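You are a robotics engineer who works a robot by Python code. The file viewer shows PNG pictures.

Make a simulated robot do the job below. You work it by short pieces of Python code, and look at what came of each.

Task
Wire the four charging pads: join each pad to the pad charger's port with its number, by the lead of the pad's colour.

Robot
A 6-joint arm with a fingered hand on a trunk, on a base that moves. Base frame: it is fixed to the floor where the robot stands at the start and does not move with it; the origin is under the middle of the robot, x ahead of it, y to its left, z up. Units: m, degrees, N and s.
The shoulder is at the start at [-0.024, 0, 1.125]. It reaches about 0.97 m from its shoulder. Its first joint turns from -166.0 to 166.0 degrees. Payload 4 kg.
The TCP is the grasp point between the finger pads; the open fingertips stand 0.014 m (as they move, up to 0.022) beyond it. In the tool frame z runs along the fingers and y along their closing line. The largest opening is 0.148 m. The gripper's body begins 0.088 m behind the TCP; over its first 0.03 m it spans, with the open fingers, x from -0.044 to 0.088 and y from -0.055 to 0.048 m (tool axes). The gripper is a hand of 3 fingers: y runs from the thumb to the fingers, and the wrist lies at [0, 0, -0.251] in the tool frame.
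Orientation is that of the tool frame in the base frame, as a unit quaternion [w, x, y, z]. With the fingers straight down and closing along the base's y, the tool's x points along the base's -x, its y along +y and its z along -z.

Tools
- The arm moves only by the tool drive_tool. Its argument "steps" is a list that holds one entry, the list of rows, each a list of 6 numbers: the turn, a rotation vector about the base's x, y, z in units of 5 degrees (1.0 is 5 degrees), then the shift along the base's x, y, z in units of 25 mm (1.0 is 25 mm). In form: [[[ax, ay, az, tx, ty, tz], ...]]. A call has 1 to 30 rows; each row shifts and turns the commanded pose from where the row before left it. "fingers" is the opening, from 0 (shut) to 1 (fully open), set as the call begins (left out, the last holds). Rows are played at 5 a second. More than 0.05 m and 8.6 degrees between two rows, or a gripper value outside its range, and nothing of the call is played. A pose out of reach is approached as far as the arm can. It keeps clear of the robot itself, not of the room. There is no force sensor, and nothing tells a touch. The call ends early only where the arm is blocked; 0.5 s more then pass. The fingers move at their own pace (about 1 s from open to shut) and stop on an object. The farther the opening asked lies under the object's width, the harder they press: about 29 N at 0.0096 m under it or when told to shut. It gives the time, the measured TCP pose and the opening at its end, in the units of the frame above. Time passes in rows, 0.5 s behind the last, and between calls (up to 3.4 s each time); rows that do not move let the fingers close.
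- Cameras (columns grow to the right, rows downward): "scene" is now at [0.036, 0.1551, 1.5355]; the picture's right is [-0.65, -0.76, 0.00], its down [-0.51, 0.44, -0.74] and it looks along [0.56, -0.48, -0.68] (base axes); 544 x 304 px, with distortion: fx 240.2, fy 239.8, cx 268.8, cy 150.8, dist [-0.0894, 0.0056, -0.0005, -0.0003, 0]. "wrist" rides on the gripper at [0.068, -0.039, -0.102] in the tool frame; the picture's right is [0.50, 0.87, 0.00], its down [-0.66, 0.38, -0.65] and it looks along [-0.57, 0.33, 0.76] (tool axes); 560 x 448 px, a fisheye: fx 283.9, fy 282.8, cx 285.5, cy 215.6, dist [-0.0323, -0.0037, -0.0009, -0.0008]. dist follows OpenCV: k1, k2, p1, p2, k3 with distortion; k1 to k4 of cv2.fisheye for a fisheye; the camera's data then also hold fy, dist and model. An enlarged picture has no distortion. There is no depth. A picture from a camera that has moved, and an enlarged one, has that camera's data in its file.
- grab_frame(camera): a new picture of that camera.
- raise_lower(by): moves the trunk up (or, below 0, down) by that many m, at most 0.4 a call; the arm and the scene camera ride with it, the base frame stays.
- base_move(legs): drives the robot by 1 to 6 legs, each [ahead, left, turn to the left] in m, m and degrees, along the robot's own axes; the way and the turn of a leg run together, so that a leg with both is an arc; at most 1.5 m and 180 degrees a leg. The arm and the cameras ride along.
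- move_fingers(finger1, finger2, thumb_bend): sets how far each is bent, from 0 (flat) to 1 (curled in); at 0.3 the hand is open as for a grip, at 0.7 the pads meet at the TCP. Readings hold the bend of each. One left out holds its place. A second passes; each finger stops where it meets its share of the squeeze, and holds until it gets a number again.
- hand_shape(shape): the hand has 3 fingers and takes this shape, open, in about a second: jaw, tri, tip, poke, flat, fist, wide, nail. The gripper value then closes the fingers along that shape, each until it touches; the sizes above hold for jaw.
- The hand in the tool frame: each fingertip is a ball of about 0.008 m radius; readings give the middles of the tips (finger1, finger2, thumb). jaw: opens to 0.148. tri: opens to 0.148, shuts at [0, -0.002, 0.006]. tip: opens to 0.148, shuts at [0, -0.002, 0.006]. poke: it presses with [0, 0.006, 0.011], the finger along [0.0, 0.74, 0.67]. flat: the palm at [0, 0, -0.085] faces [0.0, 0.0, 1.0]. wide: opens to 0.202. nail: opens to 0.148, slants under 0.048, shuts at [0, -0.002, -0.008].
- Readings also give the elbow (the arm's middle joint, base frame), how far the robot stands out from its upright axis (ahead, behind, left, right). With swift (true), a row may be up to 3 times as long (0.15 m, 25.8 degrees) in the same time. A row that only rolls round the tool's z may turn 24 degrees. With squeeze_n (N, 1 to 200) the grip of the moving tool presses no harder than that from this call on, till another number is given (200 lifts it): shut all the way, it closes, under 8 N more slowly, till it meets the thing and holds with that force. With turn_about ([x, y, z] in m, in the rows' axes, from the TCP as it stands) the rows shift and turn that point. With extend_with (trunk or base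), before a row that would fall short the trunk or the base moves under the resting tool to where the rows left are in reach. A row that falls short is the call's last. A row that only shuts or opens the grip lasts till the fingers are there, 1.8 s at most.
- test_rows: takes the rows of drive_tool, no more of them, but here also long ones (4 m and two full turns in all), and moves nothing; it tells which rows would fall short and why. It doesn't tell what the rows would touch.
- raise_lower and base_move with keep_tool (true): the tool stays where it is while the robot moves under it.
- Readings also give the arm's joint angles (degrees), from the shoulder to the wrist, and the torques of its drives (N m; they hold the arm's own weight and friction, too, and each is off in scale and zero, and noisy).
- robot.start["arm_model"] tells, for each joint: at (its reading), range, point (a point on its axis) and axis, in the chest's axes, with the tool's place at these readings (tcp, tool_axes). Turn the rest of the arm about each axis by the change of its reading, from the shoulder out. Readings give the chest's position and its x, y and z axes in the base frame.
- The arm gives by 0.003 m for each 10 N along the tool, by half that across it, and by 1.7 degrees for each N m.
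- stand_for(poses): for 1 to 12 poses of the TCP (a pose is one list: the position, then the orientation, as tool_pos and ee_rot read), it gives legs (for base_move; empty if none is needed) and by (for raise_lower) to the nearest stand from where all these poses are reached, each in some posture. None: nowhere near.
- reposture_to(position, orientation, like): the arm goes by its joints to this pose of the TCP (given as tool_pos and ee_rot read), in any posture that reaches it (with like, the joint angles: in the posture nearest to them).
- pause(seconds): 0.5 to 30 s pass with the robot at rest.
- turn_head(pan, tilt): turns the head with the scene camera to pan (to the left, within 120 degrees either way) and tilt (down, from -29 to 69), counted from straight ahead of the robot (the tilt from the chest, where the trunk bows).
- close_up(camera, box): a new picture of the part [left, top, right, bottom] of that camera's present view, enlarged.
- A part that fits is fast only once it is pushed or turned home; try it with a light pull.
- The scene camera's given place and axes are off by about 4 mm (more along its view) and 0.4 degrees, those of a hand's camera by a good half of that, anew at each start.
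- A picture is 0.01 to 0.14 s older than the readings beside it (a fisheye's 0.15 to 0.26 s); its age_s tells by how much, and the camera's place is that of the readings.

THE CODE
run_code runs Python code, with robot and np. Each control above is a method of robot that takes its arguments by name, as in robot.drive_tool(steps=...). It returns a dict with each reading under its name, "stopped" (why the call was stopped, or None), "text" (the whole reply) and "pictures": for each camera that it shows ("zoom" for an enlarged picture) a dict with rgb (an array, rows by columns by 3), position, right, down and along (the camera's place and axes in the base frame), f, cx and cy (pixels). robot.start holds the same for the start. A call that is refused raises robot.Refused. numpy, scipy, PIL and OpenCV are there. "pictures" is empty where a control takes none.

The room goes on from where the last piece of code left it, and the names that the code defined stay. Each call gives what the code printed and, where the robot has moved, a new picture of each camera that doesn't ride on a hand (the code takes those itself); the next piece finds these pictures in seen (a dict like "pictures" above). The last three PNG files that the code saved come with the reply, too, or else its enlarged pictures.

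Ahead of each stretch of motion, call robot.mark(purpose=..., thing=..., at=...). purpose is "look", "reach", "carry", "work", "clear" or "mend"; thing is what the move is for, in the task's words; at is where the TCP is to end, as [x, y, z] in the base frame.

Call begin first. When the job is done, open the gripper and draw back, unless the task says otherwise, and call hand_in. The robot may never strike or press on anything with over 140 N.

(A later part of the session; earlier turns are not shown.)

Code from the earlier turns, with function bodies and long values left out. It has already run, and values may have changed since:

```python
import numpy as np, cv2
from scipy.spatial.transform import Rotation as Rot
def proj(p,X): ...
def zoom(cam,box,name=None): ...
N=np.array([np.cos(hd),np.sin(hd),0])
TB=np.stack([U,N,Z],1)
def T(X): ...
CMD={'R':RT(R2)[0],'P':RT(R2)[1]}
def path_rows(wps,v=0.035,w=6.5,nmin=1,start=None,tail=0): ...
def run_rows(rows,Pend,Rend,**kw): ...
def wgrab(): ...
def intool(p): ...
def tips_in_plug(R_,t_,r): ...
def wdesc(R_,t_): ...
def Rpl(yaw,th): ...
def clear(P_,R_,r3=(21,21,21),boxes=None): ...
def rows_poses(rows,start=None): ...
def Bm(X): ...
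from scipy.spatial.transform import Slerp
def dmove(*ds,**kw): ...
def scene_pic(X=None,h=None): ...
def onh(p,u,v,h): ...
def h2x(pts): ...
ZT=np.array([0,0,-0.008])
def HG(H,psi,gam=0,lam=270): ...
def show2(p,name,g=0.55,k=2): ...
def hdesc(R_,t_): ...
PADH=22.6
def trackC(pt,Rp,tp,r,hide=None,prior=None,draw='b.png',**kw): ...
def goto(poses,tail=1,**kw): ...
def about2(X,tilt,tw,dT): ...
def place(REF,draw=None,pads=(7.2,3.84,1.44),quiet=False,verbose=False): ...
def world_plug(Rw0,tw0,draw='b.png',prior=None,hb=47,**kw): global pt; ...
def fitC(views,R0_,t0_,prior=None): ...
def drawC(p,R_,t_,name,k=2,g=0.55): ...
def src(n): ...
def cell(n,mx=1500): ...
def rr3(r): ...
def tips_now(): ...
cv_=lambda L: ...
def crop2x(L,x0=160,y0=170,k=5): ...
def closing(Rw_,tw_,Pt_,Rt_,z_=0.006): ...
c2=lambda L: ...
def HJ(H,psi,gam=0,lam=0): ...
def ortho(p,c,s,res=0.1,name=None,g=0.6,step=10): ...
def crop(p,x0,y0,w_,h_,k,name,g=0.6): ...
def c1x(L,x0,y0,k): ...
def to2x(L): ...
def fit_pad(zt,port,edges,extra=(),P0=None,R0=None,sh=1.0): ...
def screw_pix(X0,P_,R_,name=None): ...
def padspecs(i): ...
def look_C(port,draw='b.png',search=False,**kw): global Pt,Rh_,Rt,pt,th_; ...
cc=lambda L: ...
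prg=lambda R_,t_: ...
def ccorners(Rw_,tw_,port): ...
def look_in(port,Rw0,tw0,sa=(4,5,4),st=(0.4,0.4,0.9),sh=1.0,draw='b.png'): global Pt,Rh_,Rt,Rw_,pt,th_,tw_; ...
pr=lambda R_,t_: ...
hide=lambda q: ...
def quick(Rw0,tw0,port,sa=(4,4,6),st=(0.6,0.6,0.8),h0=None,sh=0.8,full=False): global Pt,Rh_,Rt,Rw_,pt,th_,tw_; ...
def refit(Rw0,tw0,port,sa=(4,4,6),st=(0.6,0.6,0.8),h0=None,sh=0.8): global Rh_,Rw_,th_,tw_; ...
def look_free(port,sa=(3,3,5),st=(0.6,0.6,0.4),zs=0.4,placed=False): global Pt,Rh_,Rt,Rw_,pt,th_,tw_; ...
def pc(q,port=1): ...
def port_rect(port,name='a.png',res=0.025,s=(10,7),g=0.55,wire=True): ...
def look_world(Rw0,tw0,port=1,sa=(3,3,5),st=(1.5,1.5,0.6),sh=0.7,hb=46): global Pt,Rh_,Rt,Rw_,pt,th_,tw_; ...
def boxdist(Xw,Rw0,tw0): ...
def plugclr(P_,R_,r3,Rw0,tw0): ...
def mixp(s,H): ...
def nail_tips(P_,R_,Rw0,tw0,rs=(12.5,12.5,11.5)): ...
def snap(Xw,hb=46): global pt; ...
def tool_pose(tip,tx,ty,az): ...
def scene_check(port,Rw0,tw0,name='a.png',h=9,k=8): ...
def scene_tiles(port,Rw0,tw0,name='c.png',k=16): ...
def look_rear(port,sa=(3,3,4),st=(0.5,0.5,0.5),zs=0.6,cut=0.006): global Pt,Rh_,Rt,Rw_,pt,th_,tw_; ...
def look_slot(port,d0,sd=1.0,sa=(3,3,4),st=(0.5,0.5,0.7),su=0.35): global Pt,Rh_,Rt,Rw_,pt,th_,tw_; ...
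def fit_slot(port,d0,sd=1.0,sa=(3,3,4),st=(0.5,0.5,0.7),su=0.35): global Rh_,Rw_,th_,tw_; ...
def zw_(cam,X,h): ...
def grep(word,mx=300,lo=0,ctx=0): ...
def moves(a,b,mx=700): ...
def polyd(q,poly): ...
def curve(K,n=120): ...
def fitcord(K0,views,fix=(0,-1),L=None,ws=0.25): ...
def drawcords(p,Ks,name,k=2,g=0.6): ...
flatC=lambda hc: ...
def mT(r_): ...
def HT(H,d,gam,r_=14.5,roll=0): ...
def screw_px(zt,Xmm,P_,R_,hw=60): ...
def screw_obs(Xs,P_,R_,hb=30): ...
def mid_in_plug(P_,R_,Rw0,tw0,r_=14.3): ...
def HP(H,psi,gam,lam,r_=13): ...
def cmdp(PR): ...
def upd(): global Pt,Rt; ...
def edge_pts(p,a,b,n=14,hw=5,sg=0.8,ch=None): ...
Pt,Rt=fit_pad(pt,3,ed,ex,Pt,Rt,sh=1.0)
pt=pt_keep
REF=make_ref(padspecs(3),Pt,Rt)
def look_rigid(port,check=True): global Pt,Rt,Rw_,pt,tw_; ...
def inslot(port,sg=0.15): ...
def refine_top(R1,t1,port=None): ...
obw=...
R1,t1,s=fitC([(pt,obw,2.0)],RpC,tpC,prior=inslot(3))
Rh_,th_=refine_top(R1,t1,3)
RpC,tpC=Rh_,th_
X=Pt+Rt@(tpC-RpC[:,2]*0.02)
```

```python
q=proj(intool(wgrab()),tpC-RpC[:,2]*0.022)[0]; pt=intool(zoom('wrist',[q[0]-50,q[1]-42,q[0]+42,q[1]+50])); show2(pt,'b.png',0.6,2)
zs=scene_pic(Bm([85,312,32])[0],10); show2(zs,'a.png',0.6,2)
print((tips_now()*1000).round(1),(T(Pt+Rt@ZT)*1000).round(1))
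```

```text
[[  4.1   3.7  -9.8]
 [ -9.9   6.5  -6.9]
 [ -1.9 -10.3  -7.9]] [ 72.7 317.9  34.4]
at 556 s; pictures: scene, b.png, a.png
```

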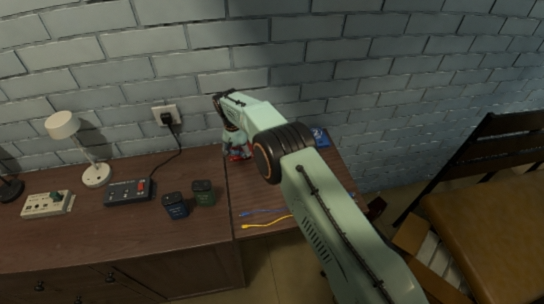

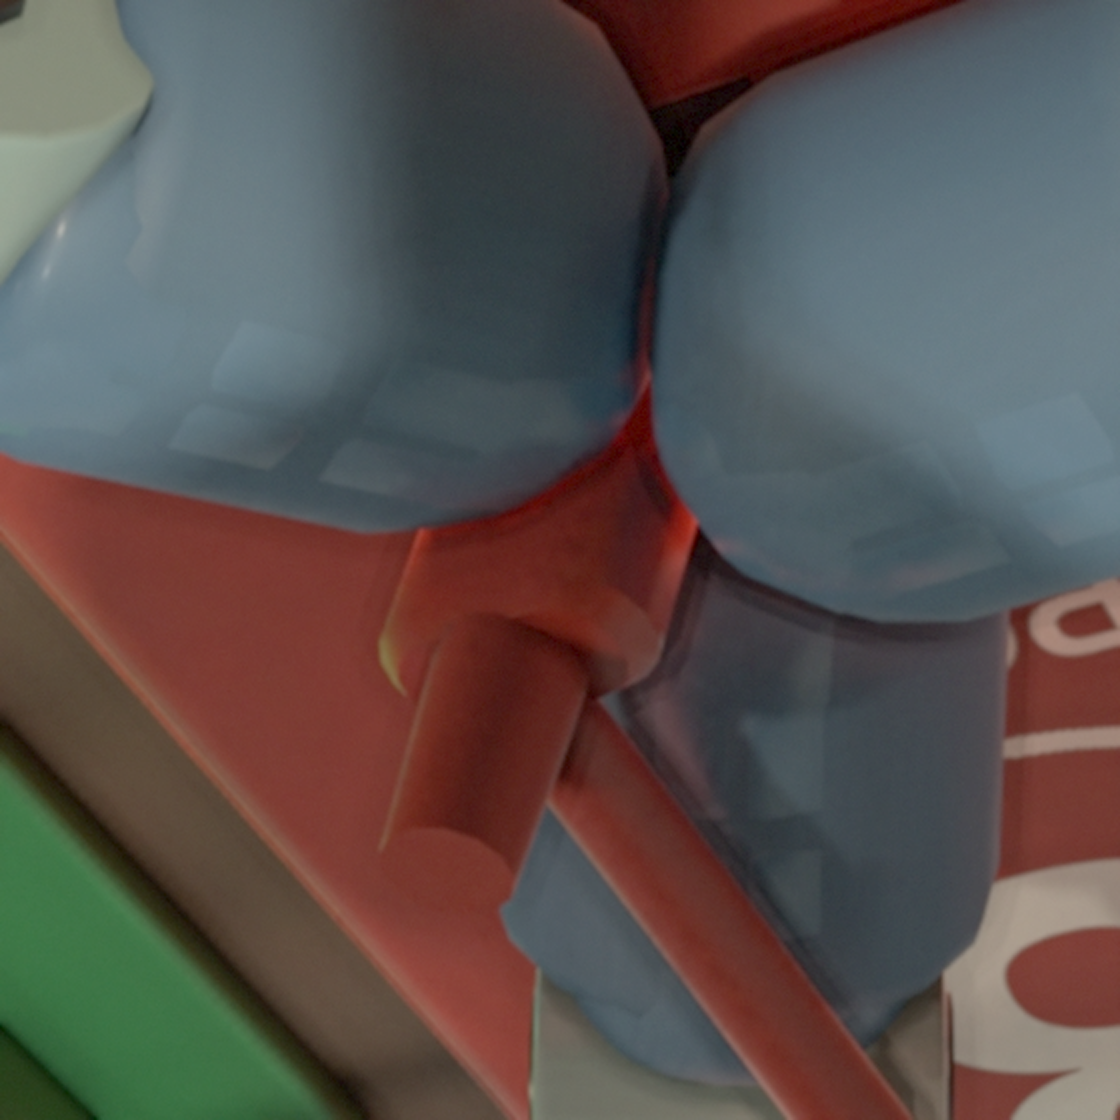

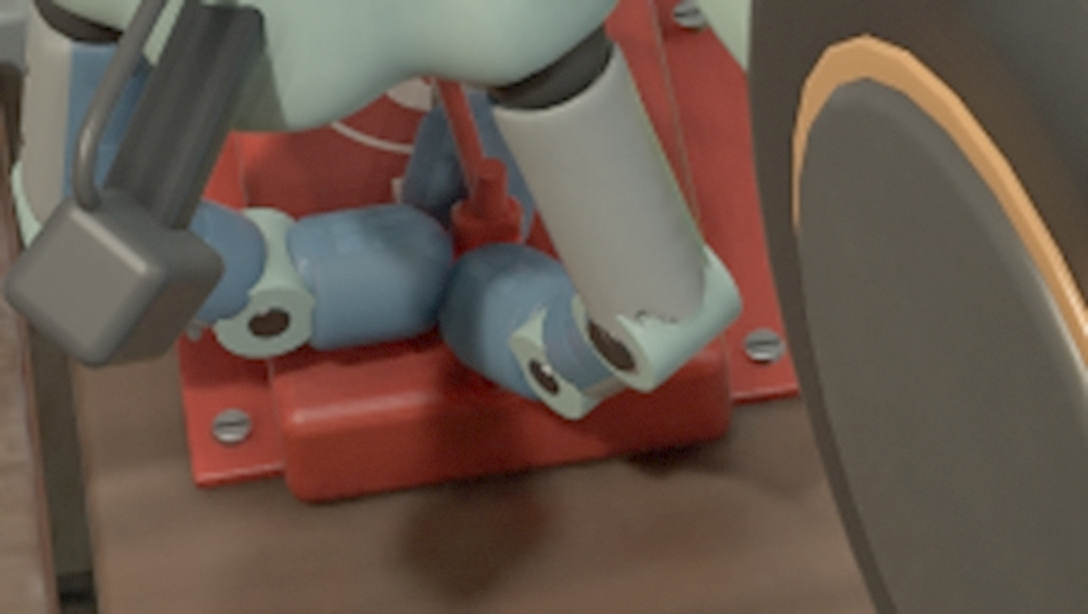

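```python
obw={'body':[(415,535),(395,600),(379,645),(385,675),(403,695),(697,530),(675,600),(658,660),(635,683),(605,696)],'rel':[(425,680),(385,840),(575,730),(520,870)],'end':[(380,858),(410,830),(450,827),(495,850),(513,885)]}
R0=Rot.from_rotvec((Rt.T@N)*np.radians(3)).as_matrix()@RpC; t0=Rt.T@(Bm([78.7,318.5,21])[0]-Pt)
R1,t1,s=fitC([(pt,obw,2.0)],R0,t0); print('free ',wdesc(Rt@R1,Pt+Rt@t1),s.sd.round(2),round(s.cost,1))
R1,t1,s=fitC([(pt,obw,2.0)],R0,t0,prior=inslot(3)); print('slot ',wdesc(Rt@R1,Pt+Rt@t1),s.sd.round(2),round(s.cost,1))
Rh_,th_=refine_top(R1,t1,3)
print('rear',(T(Pt+Rt@(th_-Rh_[:,2]*0.0245))*1000).round(2))
zs2=dict(zs); zs2['position']=np.array(zs['position'])+(Bm([79,318.5,PADH])[0]-onh(zs,*h2x([(490,313)])[0],PADH))*0
c=0.5*(T(onh(zs,*h2x([(231,427)])[0],3.7))+T(onh(zs,*h2x([(763,347)])[0],3.7)))*1000; print('screws mid',c.round(2))
zs2['position']=np.array(zs['position'])+TB@np.r_[np.array([79,317.45])-c[:2],0]/1000
drawC(zs2,Rt@Rh_,Pt+Rt@th_,'a.png');
```

```text
free  tip [ 77.87 319.8   19.92] axis [-0.119  0.04  -0.992] (yaw 161.5) top [ 0.064 -0.997 -0.048] [1.09 0.51 1.25 0.75 1.15 2.5 ] 1.5
slot  tip [ 77.28 318.65  20.96] axis [-0.114  0.035 -0.993] (yaw 162.8) top [ 0.087 -0.995 -0.045] [0.27 0.16 0.47 0.7  1.07 2.04] 6.7
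tool tip [-3.05 -1.55  6.18] axis tilt x 9.89 y 6.46 normal az -59.5 
 tip [ 77.3  318.88  20.61] axis [-0.122  0.033 -0.992] (yaw 165.0) top [ 0.07  -0.997 -0.042] [[-13.8, -1.1, -14.9], [-1.9, -10.0, -14.2], [-1.4, 8.9, -14.4]]
rear [ 80.3  318.08  44.91]
screws mid [ 76.52 320.95   3.7 ]
at 556 s; pictures: b.png, a.png
```

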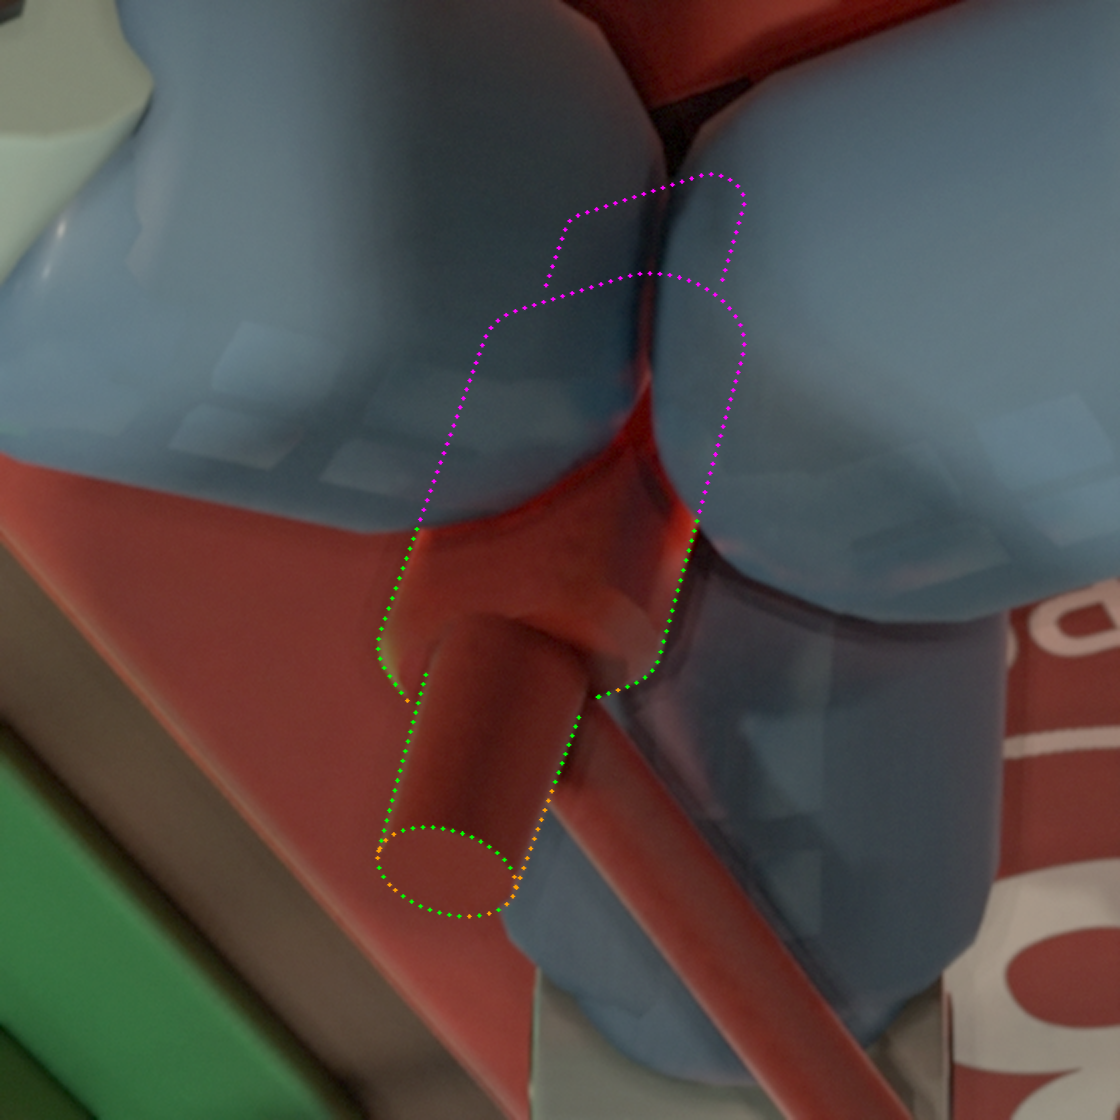

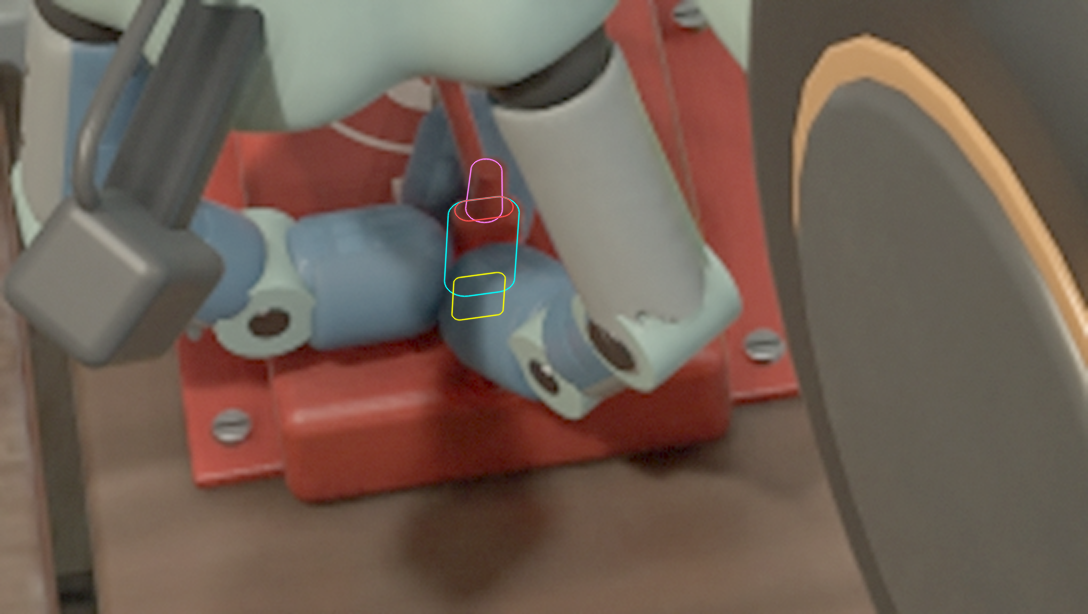

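```python
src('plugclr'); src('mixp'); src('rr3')
Rs0,ts0=Rt@Rh_,Pt+Rt@th_+TB@np.array([0.5,0,0.6])/1000; PtA=Pt+TB@np.array([0.45,0.3,0.6])/1000
OFFV=TB@np.array([1.2,-0.9,-0.2])/1000
def gapC(X):
    X=np.atleast_2d(X); a=np.maximum(np.abs(X[:,0])-2.44,0); rad=np.hypot(a,X[:,1])-3.06; ax=np.maximum(-24.5-X[:,2],0)
    return (np.hypot(np.maximum(rad,0),ax)-8).round(1)
H1=T(CMD['P']+CMD['R']@ZT)*1000; print('H cmd',H1.round(1),'true',(T(PtA+Rt@ZT)*1000).round(1),'plug at -20',(T(ts0-Rs0[:,2]*0.02)*1000).round(1))
g=HG([80.0,319.3,41.6],150,1,270); g=(g[0]-OFFV,g[1]); Hg=T(g[0]+g[1]@ZT)*1000; sl=Slerp([0,1],Rot.from_matrix([CMD['R'],g[1]]))
wps=[mixp(0.02,H1+[3.5,0,2.5]),mixp(0.2,H1+(Hg-H1)*[1,0.3,0.75]),g]
rows=path_rows(wps,v=0.004,w=8,tail=3)
for P_,R_ in rows_poses(rows)[:-3]:
    X=np.array(nail_tips(P_+OFFV,R_,Rs0,ts0,(14.6,)*3)); print(X.tolist(),gapC(X),clear(P_+OFFV,R_,(14.6,)*3).get('pad3'))
```

```text
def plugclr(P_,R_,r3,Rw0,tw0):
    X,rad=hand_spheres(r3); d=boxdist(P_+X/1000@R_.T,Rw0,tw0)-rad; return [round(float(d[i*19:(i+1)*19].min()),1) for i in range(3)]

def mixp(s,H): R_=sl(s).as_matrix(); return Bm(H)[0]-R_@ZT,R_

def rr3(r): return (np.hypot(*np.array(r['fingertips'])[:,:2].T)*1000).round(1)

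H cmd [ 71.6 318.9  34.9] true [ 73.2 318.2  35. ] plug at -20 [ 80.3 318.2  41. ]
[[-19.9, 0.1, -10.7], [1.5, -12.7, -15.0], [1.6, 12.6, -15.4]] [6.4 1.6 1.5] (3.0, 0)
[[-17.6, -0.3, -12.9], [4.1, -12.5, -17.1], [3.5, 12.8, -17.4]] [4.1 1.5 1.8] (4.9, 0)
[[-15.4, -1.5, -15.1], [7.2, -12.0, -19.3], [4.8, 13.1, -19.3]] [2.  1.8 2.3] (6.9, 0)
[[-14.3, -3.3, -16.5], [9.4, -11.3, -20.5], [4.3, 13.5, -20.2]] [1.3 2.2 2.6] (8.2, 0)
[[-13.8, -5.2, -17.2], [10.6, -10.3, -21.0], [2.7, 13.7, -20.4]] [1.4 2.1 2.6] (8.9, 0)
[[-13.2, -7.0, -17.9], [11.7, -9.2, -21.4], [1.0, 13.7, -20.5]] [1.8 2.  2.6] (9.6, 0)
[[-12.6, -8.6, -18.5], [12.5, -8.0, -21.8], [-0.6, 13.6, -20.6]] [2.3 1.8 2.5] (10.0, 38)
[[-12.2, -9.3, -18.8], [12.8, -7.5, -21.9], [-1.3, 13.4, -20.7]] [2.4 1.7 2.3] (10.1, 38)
at 556 s; pictures: none, as the robot has not moved
```

```python
g=HG([79.7,319.3,41.4],150,1,270); g=(g[0]-OFFV,g[1]); Hg=T(g[0]+g[1]@ZT)*1000
wps=[mixp(0.02,H1+[3.5,0,2.5]),mixp(0.2,H1+(Hg-H1)*[1,0.3,0.75]),g]
rows=path_rows(wps,v=0.004,w=8,tail=3)
robot.mark(purpose='mend',thing="red lead's small plug: take a firmer grip to push it home",at=[float(x) for x in g[0]])
r=run_rows(rows,*g,fingers=0.095,squeeze_n=200); TAU0=r['joint torques']
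Pt,Rt=place(REF)
q=proj(intool(wgrab()),np.array([0,0,0.0]))[0]; pt=intool(zoom('wrist',[q[0]-46,q[1]-46,q[0]+46,q[1]+46])); show2(pt,'b.png',0.6,2); port_rect(3); show2(wgrab(),'c.png',0.7,2)
```

```text
t 558.7 tcp(T) [ 77.923  321.6067  33.6   ] err mm(T) [-0.577   1.2671 -0.0012] rot err [-0.2191 -0.2929  0.004 ] stopped None
 bend [0.71, 0.71, 0.6] tips [[0.0129, 0.0061, -0.0084], [-0.0138, 0.0082, -0.0081], [-0.0001, -0.0148, -0.0087]] 
 q [-13.1, 68.0, 0.0, 37.6, -2.4, 66.4, 13.8] tau [0.53, -27.26, 0.38, -6.71, -0.03, -0.24, -0.17]
place: true-read [ 1.07 -1.7   0.21] true-cmd [ 0.49 -0.43  0.21] rot [ 0.02 -0.01  0.05] sd [0.14 0.11 0.27]
    [('port', 0.83, [0.01, -0.0]), ('screw', 0.91, [0.04, -0.26]), ('flange', 0.86, [-0.05, 0.09])]
at 559 s; pictures: scene, b.png, a.png, c.png
```

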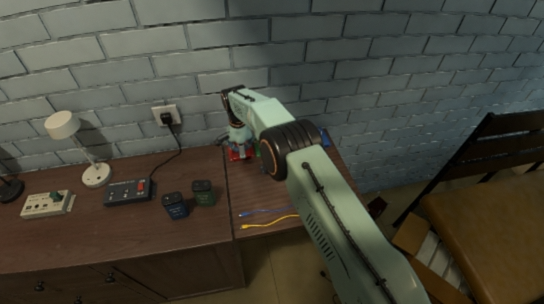

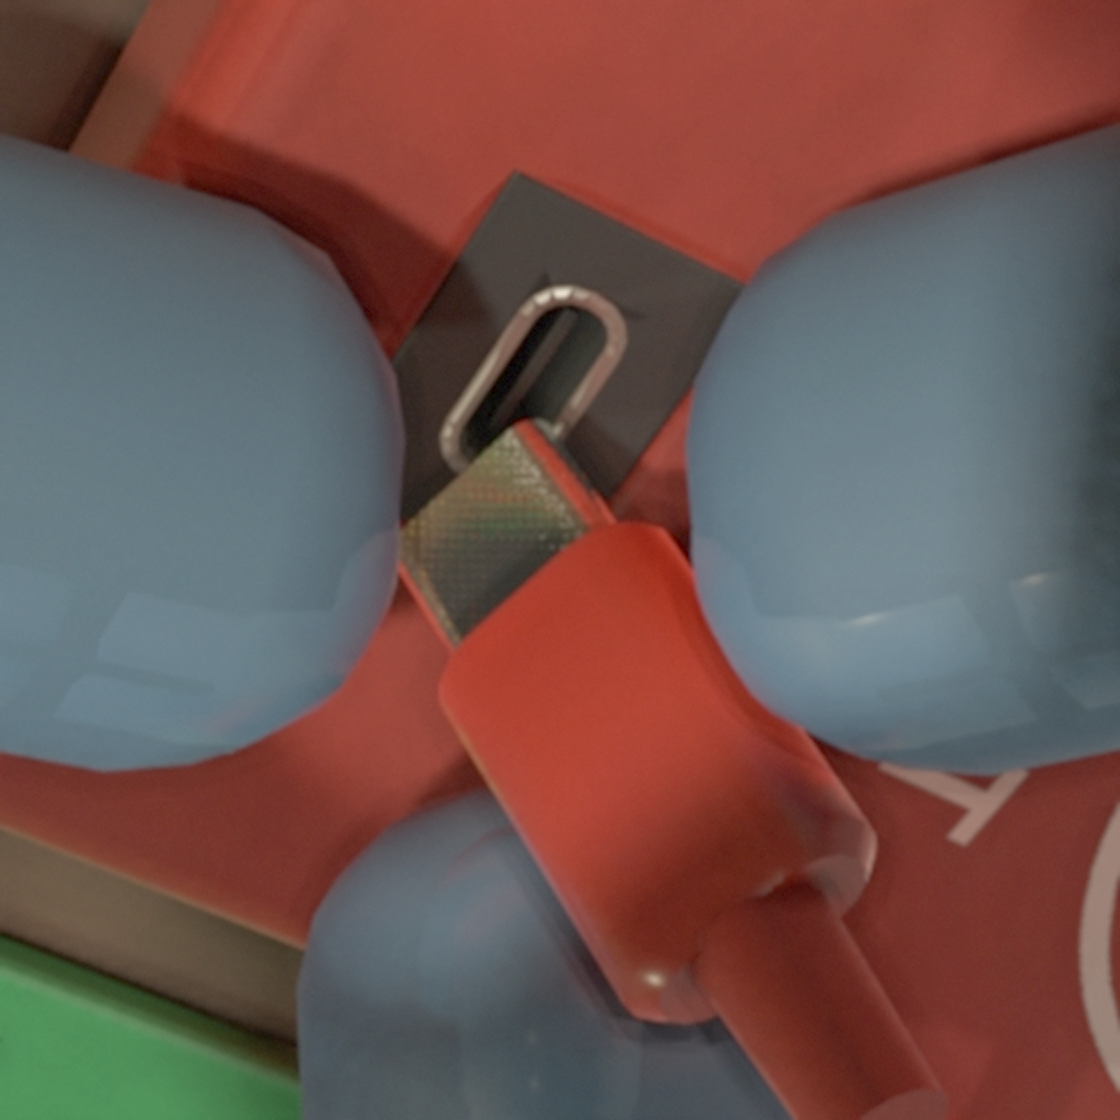

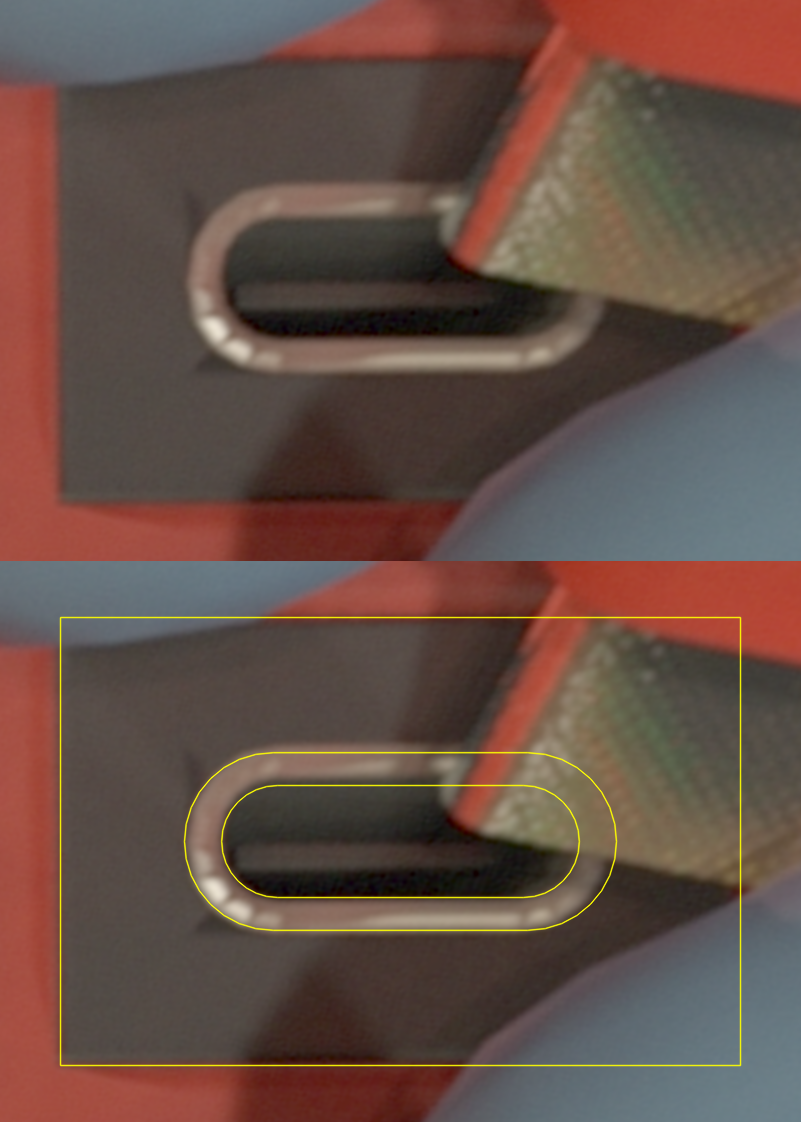

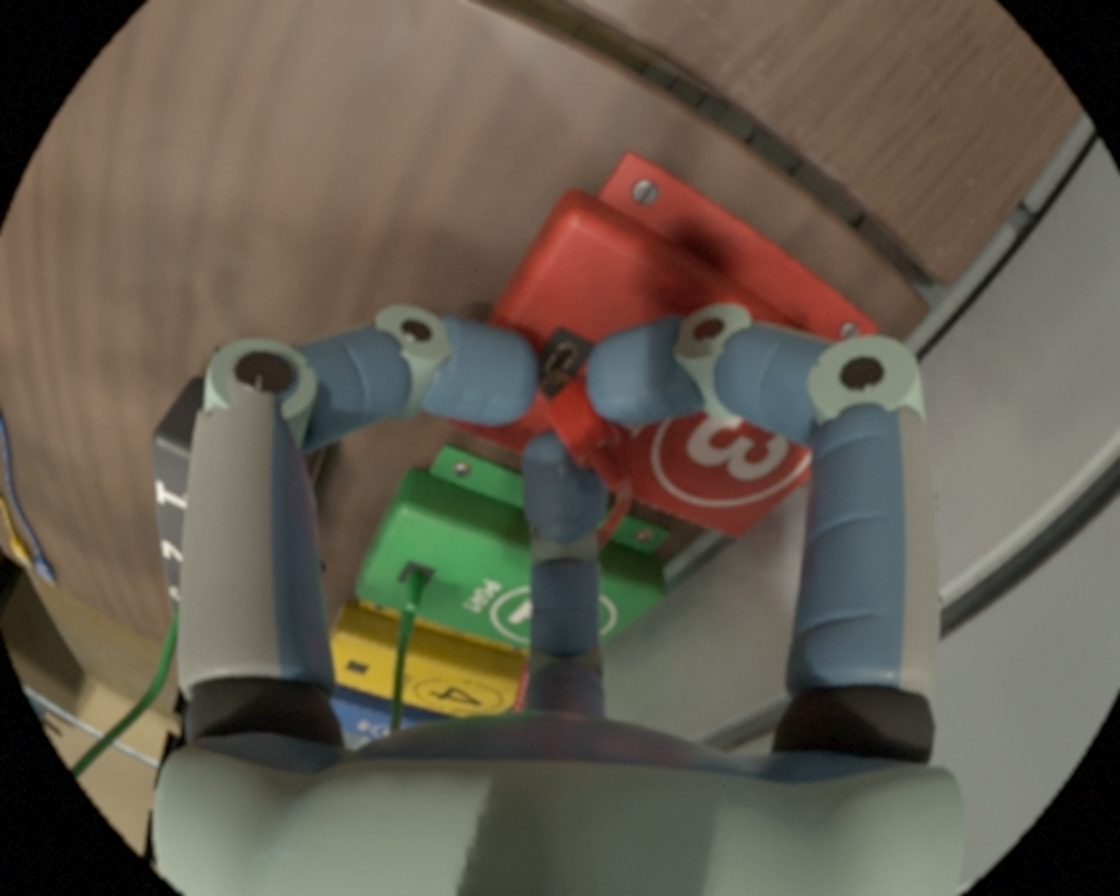

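```python
obw={'body':[(440,690),(480,760),(560,900),(625,1003),(660,1022),(705,1020),(875,850),(830,765),(680,550),(640,522),(600,527),(520,590),(455,655)],'shell':[(420,600),(440,495),(515,425),(545,422),(590,485)],'rel':[(730,1030),(780,1105),(850,940),(930,1075)]}
R0=Rt.T@Rpl(270,65); t0=Rt.T@(Bm([80,316,25])[0]-Pt)
R1,t1,s=fitC([(pt,obw,2.0)],R0,t0); print('free ',wdesc(Rt@R1,Pt+Rt@t1),s.sd.round(2),round(s.cost,1))
R3,t3=world_plug(Rt@R1,Pt+Rt@t1,draw='b.png',sa=(2,2,3),st=(0.5,0.5,0.8))
tn=tips_now(); X=(tn-Rt.T@(t3-Pt))@(Rt.T@R3)*1000; print(X.round(1).tolist(),gapC(X),((Pt+Rt@ZT-t3)@R3*1000).round(1),hdesc(Rt.T@R3,Rt.T@(t3-Pt)))
zs=scene_pic(Bm([85,312,32])[0],10); zs['position']=zs2['position']; drawC(zs,R3,t3,'a.png');
```

```text
free  tip [ 81.33 317.19  27.82] axis [ 0.083 -0.457 -0.886] (yaw -79.7) top [-0.376 -0.838  0.397] [0.43 0.21 0.71 1.16 1.08 2.29] 1.4
   tool tip [-2.11 -3.07  5.64] axis tilt x -4.64 y -27.96 normal az -64.0 146 196
   tool tip [-2.14 -3.07  5.69] axis tilt x -4.55 y -28.08 normal az -63.5 145 196
   tool tip [-2.14 -3.07  5.69] axis tilt x -4.54 y -28.08 normal az -63.5 145 196
tip [ 81.15 316.92  28.15] axis [ 0.089 -0.457 -0.885] (yaw -79.0) top [-0.399 -0.83   0.388]
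[[-13.3, 1.0, -17.8], [11.1, -10.6, -16.1], [5.7, 13.9, -6.4]] [-0.2  2.6  3.2] [  0.6   3.8 -13.6] tool tip [-2.11 -3.07  5.64] axis tilt x -4.64 y -27.96 normal az -64.0
at 559 s; pictures: scene, b.png, a.png
```

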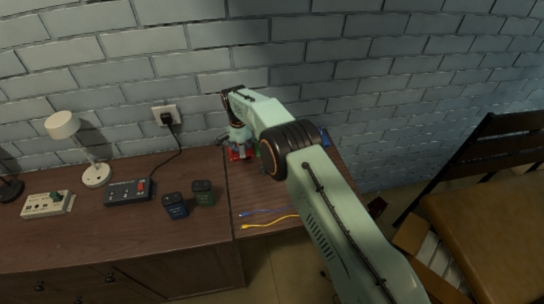

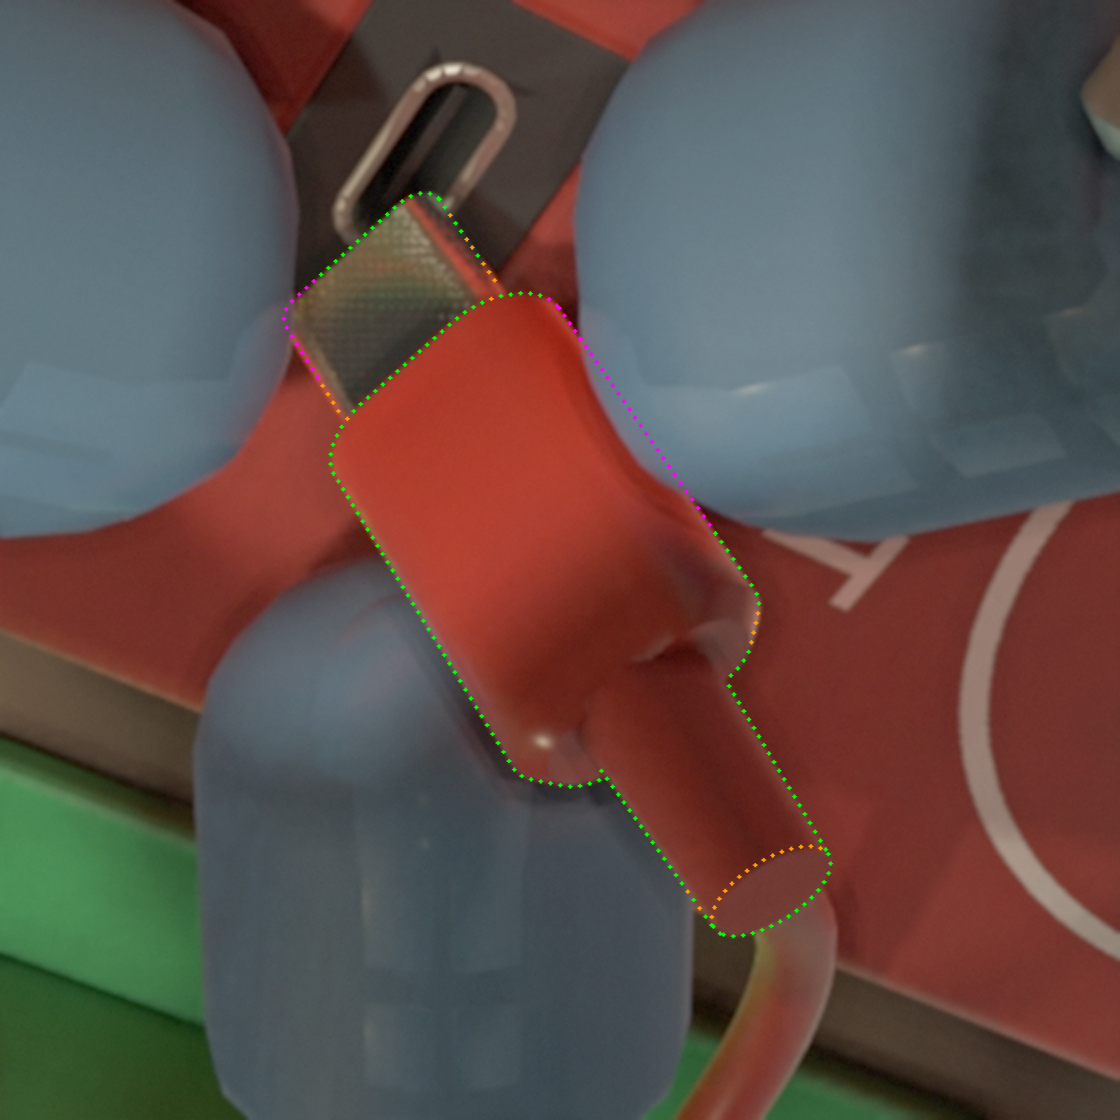

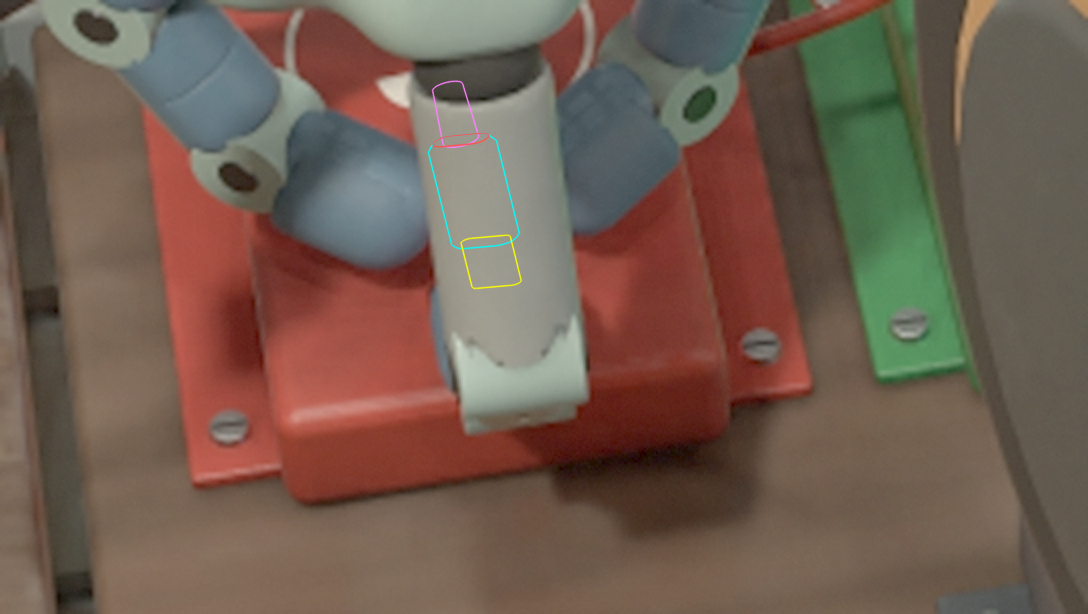

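```python
r=dmove([0,2.5,0.3],[0,3.5,0.4],[0,2.5,0.3],tail=3)
Pt,Rt=place(REF)
Rp_,tp_=Rt.T@R3,Rt.T@(t3-Pt)
q=proj(intool(wgrab()),np.array([0,0,-0.004]))[0]; pt=intool(zoom('wrist',[q[0]-46,q[1]-46,q[0]+46,q[1]+46])); show2(pt,'b.png',0.6,2); show2(wgrab(),'c.png',0.7,2)
```

```text
t 560.0 tcp(T) [ 79.9087 330.161   33.3   ] err mm(T) [ 1.4087  1.3214 -1.3012] rot err [-0.2191 -0.2929  0.004 ] stopped None
 bend [0.71, 0.71, 0.6] tips [[0.0129, 0.0061, -0.0084], [-0.0138, 0.0082, -0.0081], [-0.0001, -0.0148, -0.0087]] 
 q [-12.9, 70.9, 0.0, 31.2, -2.3, 69.8, 13.4] tau [0.43, -27.44, 0.58, -6.5, -0.04, -0.26, -0.07]
place: true-read [-0.52 -2.15  1.25] true-cmd [ 0.89 -0.83 -0.05] rot [-0.01 -0.    0.07] sd [0.14 0.09 0.25]
    [('port', 0.7, [0.0, -0.0]), ('screw', 0.84, [0.04, -0.37]), ('flange', 0.82, [-0.05, 0.08])]
at 560 s; pictures: scene, b.png, c.png
```

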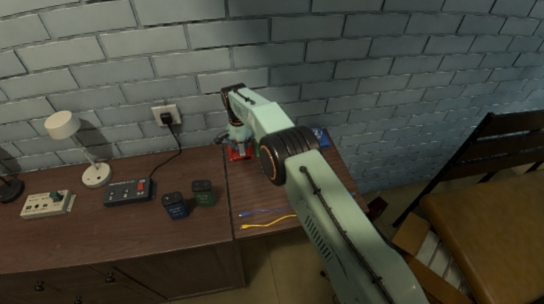

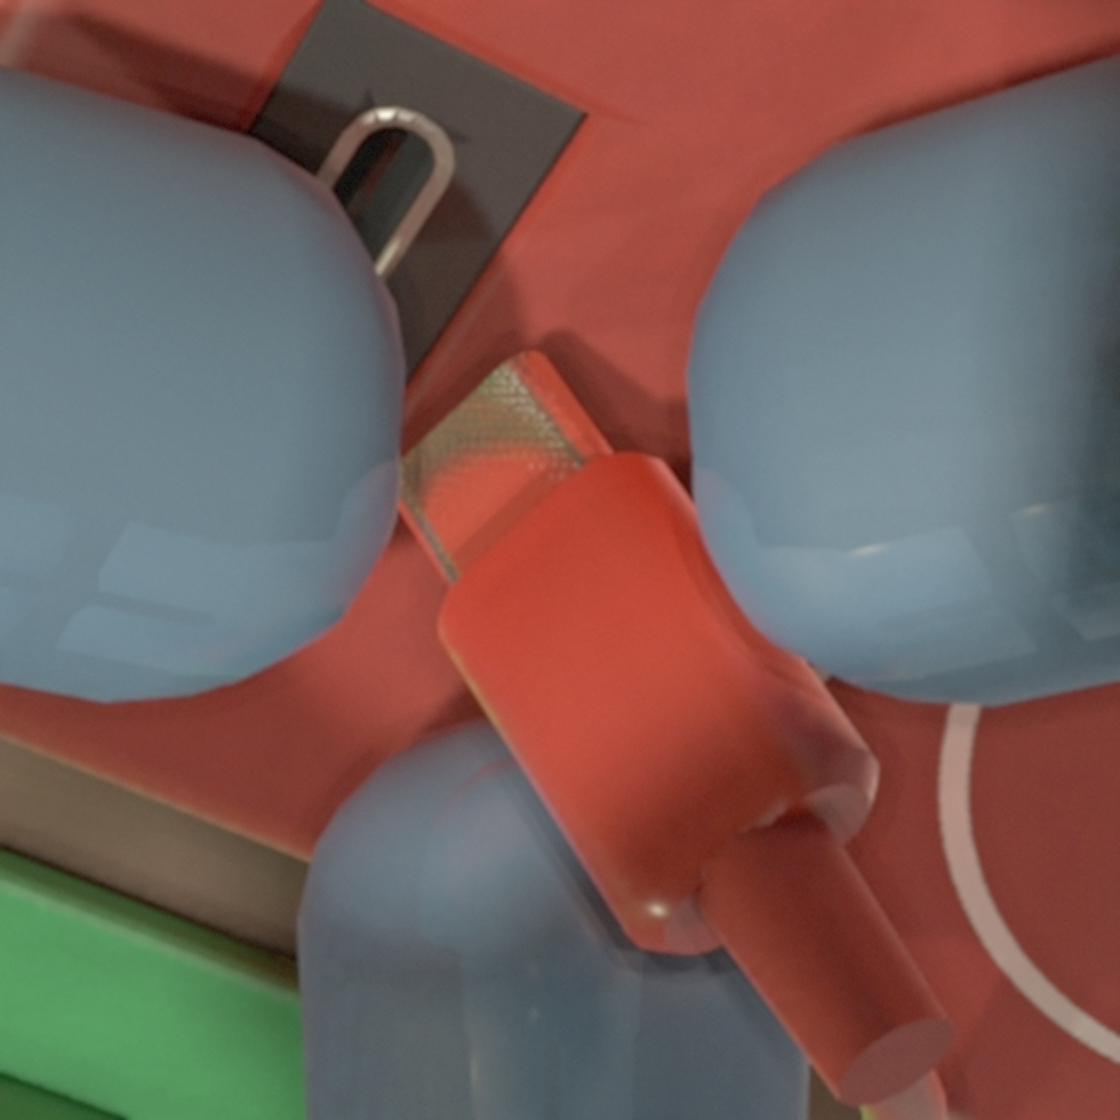

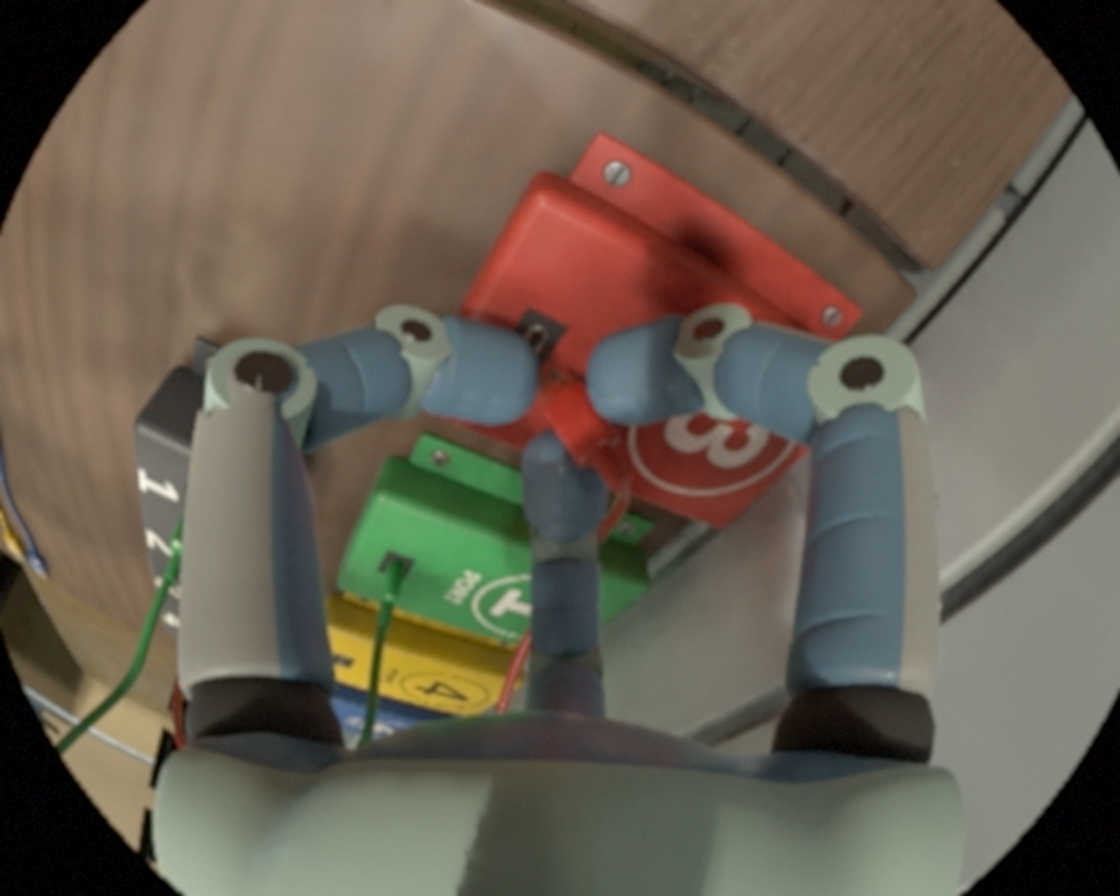

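```python
r=dmove([0,0,0],tail=3,fingers=0.02,squeeze_n=6)
q=proj(intool(wgrab()),np.array([0,0,-0.008]))[0]; pt=intool(zoom('wrist',[q[0]-46,q[1]-46,q[0]+46,q[1]+46]))
L=trackC(pt,RpC,np.array([-0.0008,-0.0003,0.006]),r,None,None,'b.png',sa=(9,9,10),st=(1,1,1.5),n=5000,keep=8); print(tips_in_plug(L[0][0],L[0][1],r).round(1).tolist(),rr3(r))
```

```text
t 561.5 tcp(T) [ 79.9087 330.161   33.3   ] err mm(T) [ 1.4087  1.3214 -1.3012] rot err [-0.2191 -0.2929  0.004 ] stopped None
 bend [0.73, 0.72, 0.63] tips [[0.0111, 0.0042, -0.0074], [-0.011, 0.0051, -0.0076], [-0.0011, -0.0084, -0.0082]] 
 q [-12.9, 70.9, 0.0, 31.2, -2.3, 69.8, 13.4] tau [0.84, -27.41, 0.54, -6.57, -0.04, -0.27, -0.13]
   tool tip [-2.66  9.07  3.29] axis tilt x 8.11 y 32.10 normal az -44.3 39 130
   tool tip [-3.19  9.08  4.17] axis tilt x 9.53 y 30.98 normal az -44.4 35 133
   tool tip [4.08 3.42 2.28] axis tilt x 28.78 y 16.21 normal az -60.2 33 128
[[-12.2, 9.3, -9.6], [3.1, -6.4, -12.4], [2.8, 9.1, -18.7]] [11.9 12.1  8.5]
at 562 s; pictures: scene, b.png
```

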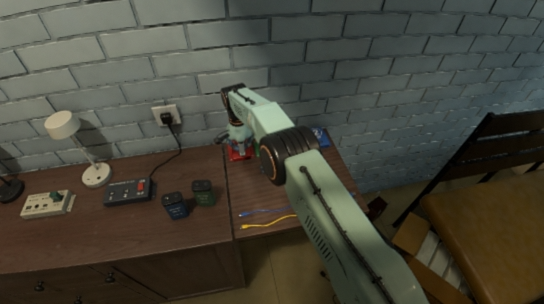

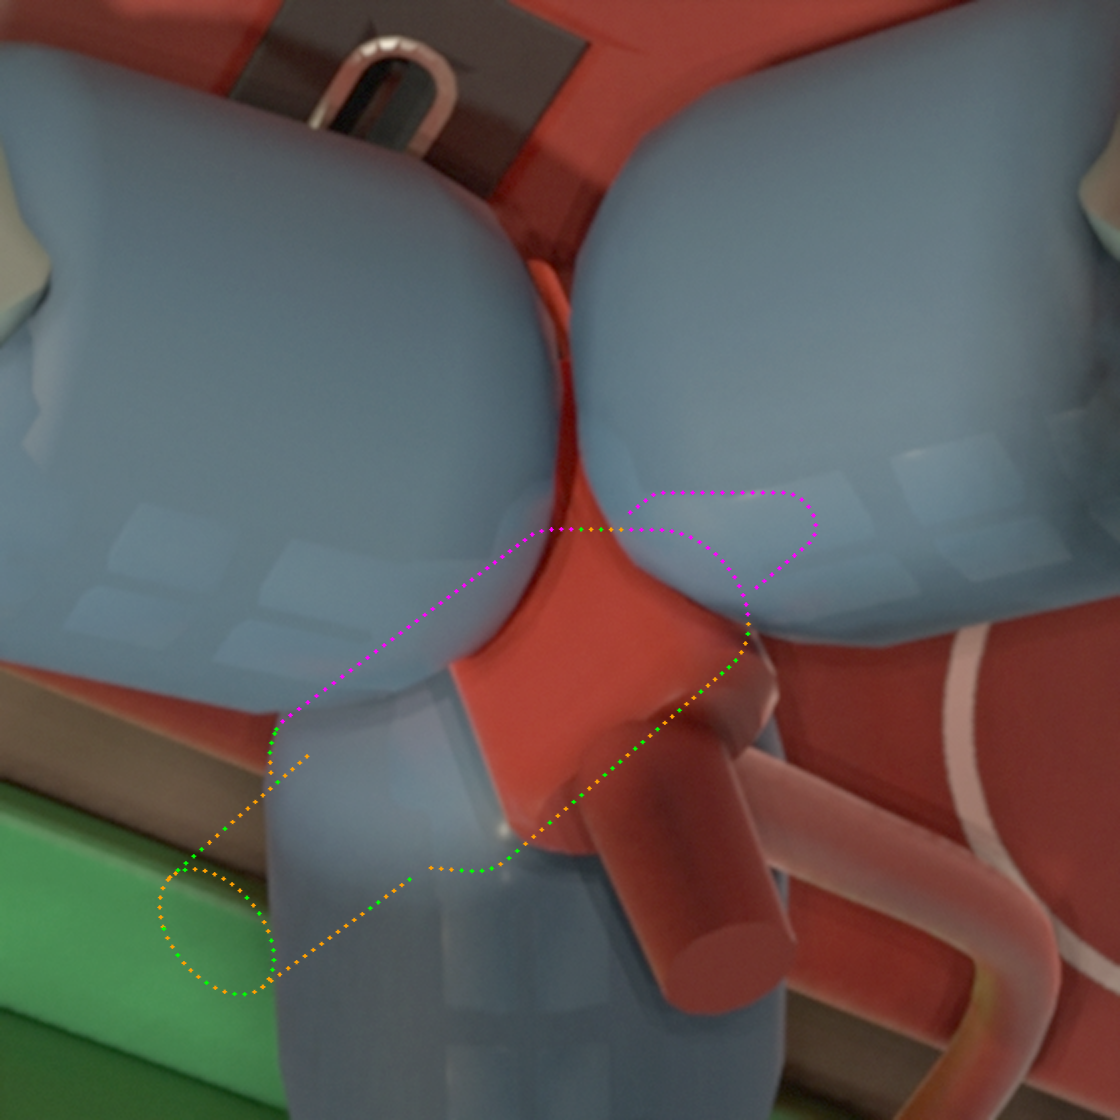

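```python
obw={'body':[(455,665),(480,735),(510,820),(540,848),(590,853),(760,650),(777,690),(765,730),(742,752)],'shell':[(540,261),(562,290)],'rel':[(603,850),(660,980),(750,790),(790,925)],'end':[(665,985),(700,935),(750,922),(795,945),(770,995),(710,1014)]}
R1,t1,s=fitC([(pt,obw,2.0)],Rp_,tp_); print(hdesc(R1,t1),s.sd.round(2),round(s.cost,1))
L=trackC(pt,R1,t1,r,None,None,'b.png',sa=(2,2,3),st=(0.5,0.5,0.6),n=2000,keep=5); print(tips_in_plug(L[0][0],L[0][1],r).round(1).tolist())
RpC,tpC=L[0][0],L[0][1]; print(wdesc(Rt@RpC,Pt+Rt@tpC))
```

```text
tool tip [-2.48 -2.82  7.66] axis tilt x -3.10 y -17.24 normal az -69.4 [0.62 0.37 0.96 0.63 0.93 2.62] 2.8
   tool tip [-2.1  -3.12  7.1 ] axis tilt x -3.22 y -17.11 normal az -67.4 92 134
   tool tip [-2.07 -3.14  7.05] axis tilt x -3.25 y -17.10 normal az -67.4 92 134
   tool tip [-2.09 -3.13  7.08] axis tilt x -3.23 y -17.12 normal az -67.4 92 134
[[-12.4, 2.0, -16.7], [7.8, -6.9, -15.9], [3.3, 9.0, -13.1]]
tip [ 81.55 325.    27.42] axis [ 0.064 -0.282 -0.957] (yaw -77.3) top [-0.367 -0.899  0.24 ]
at 562 s; pictures: b.png
```

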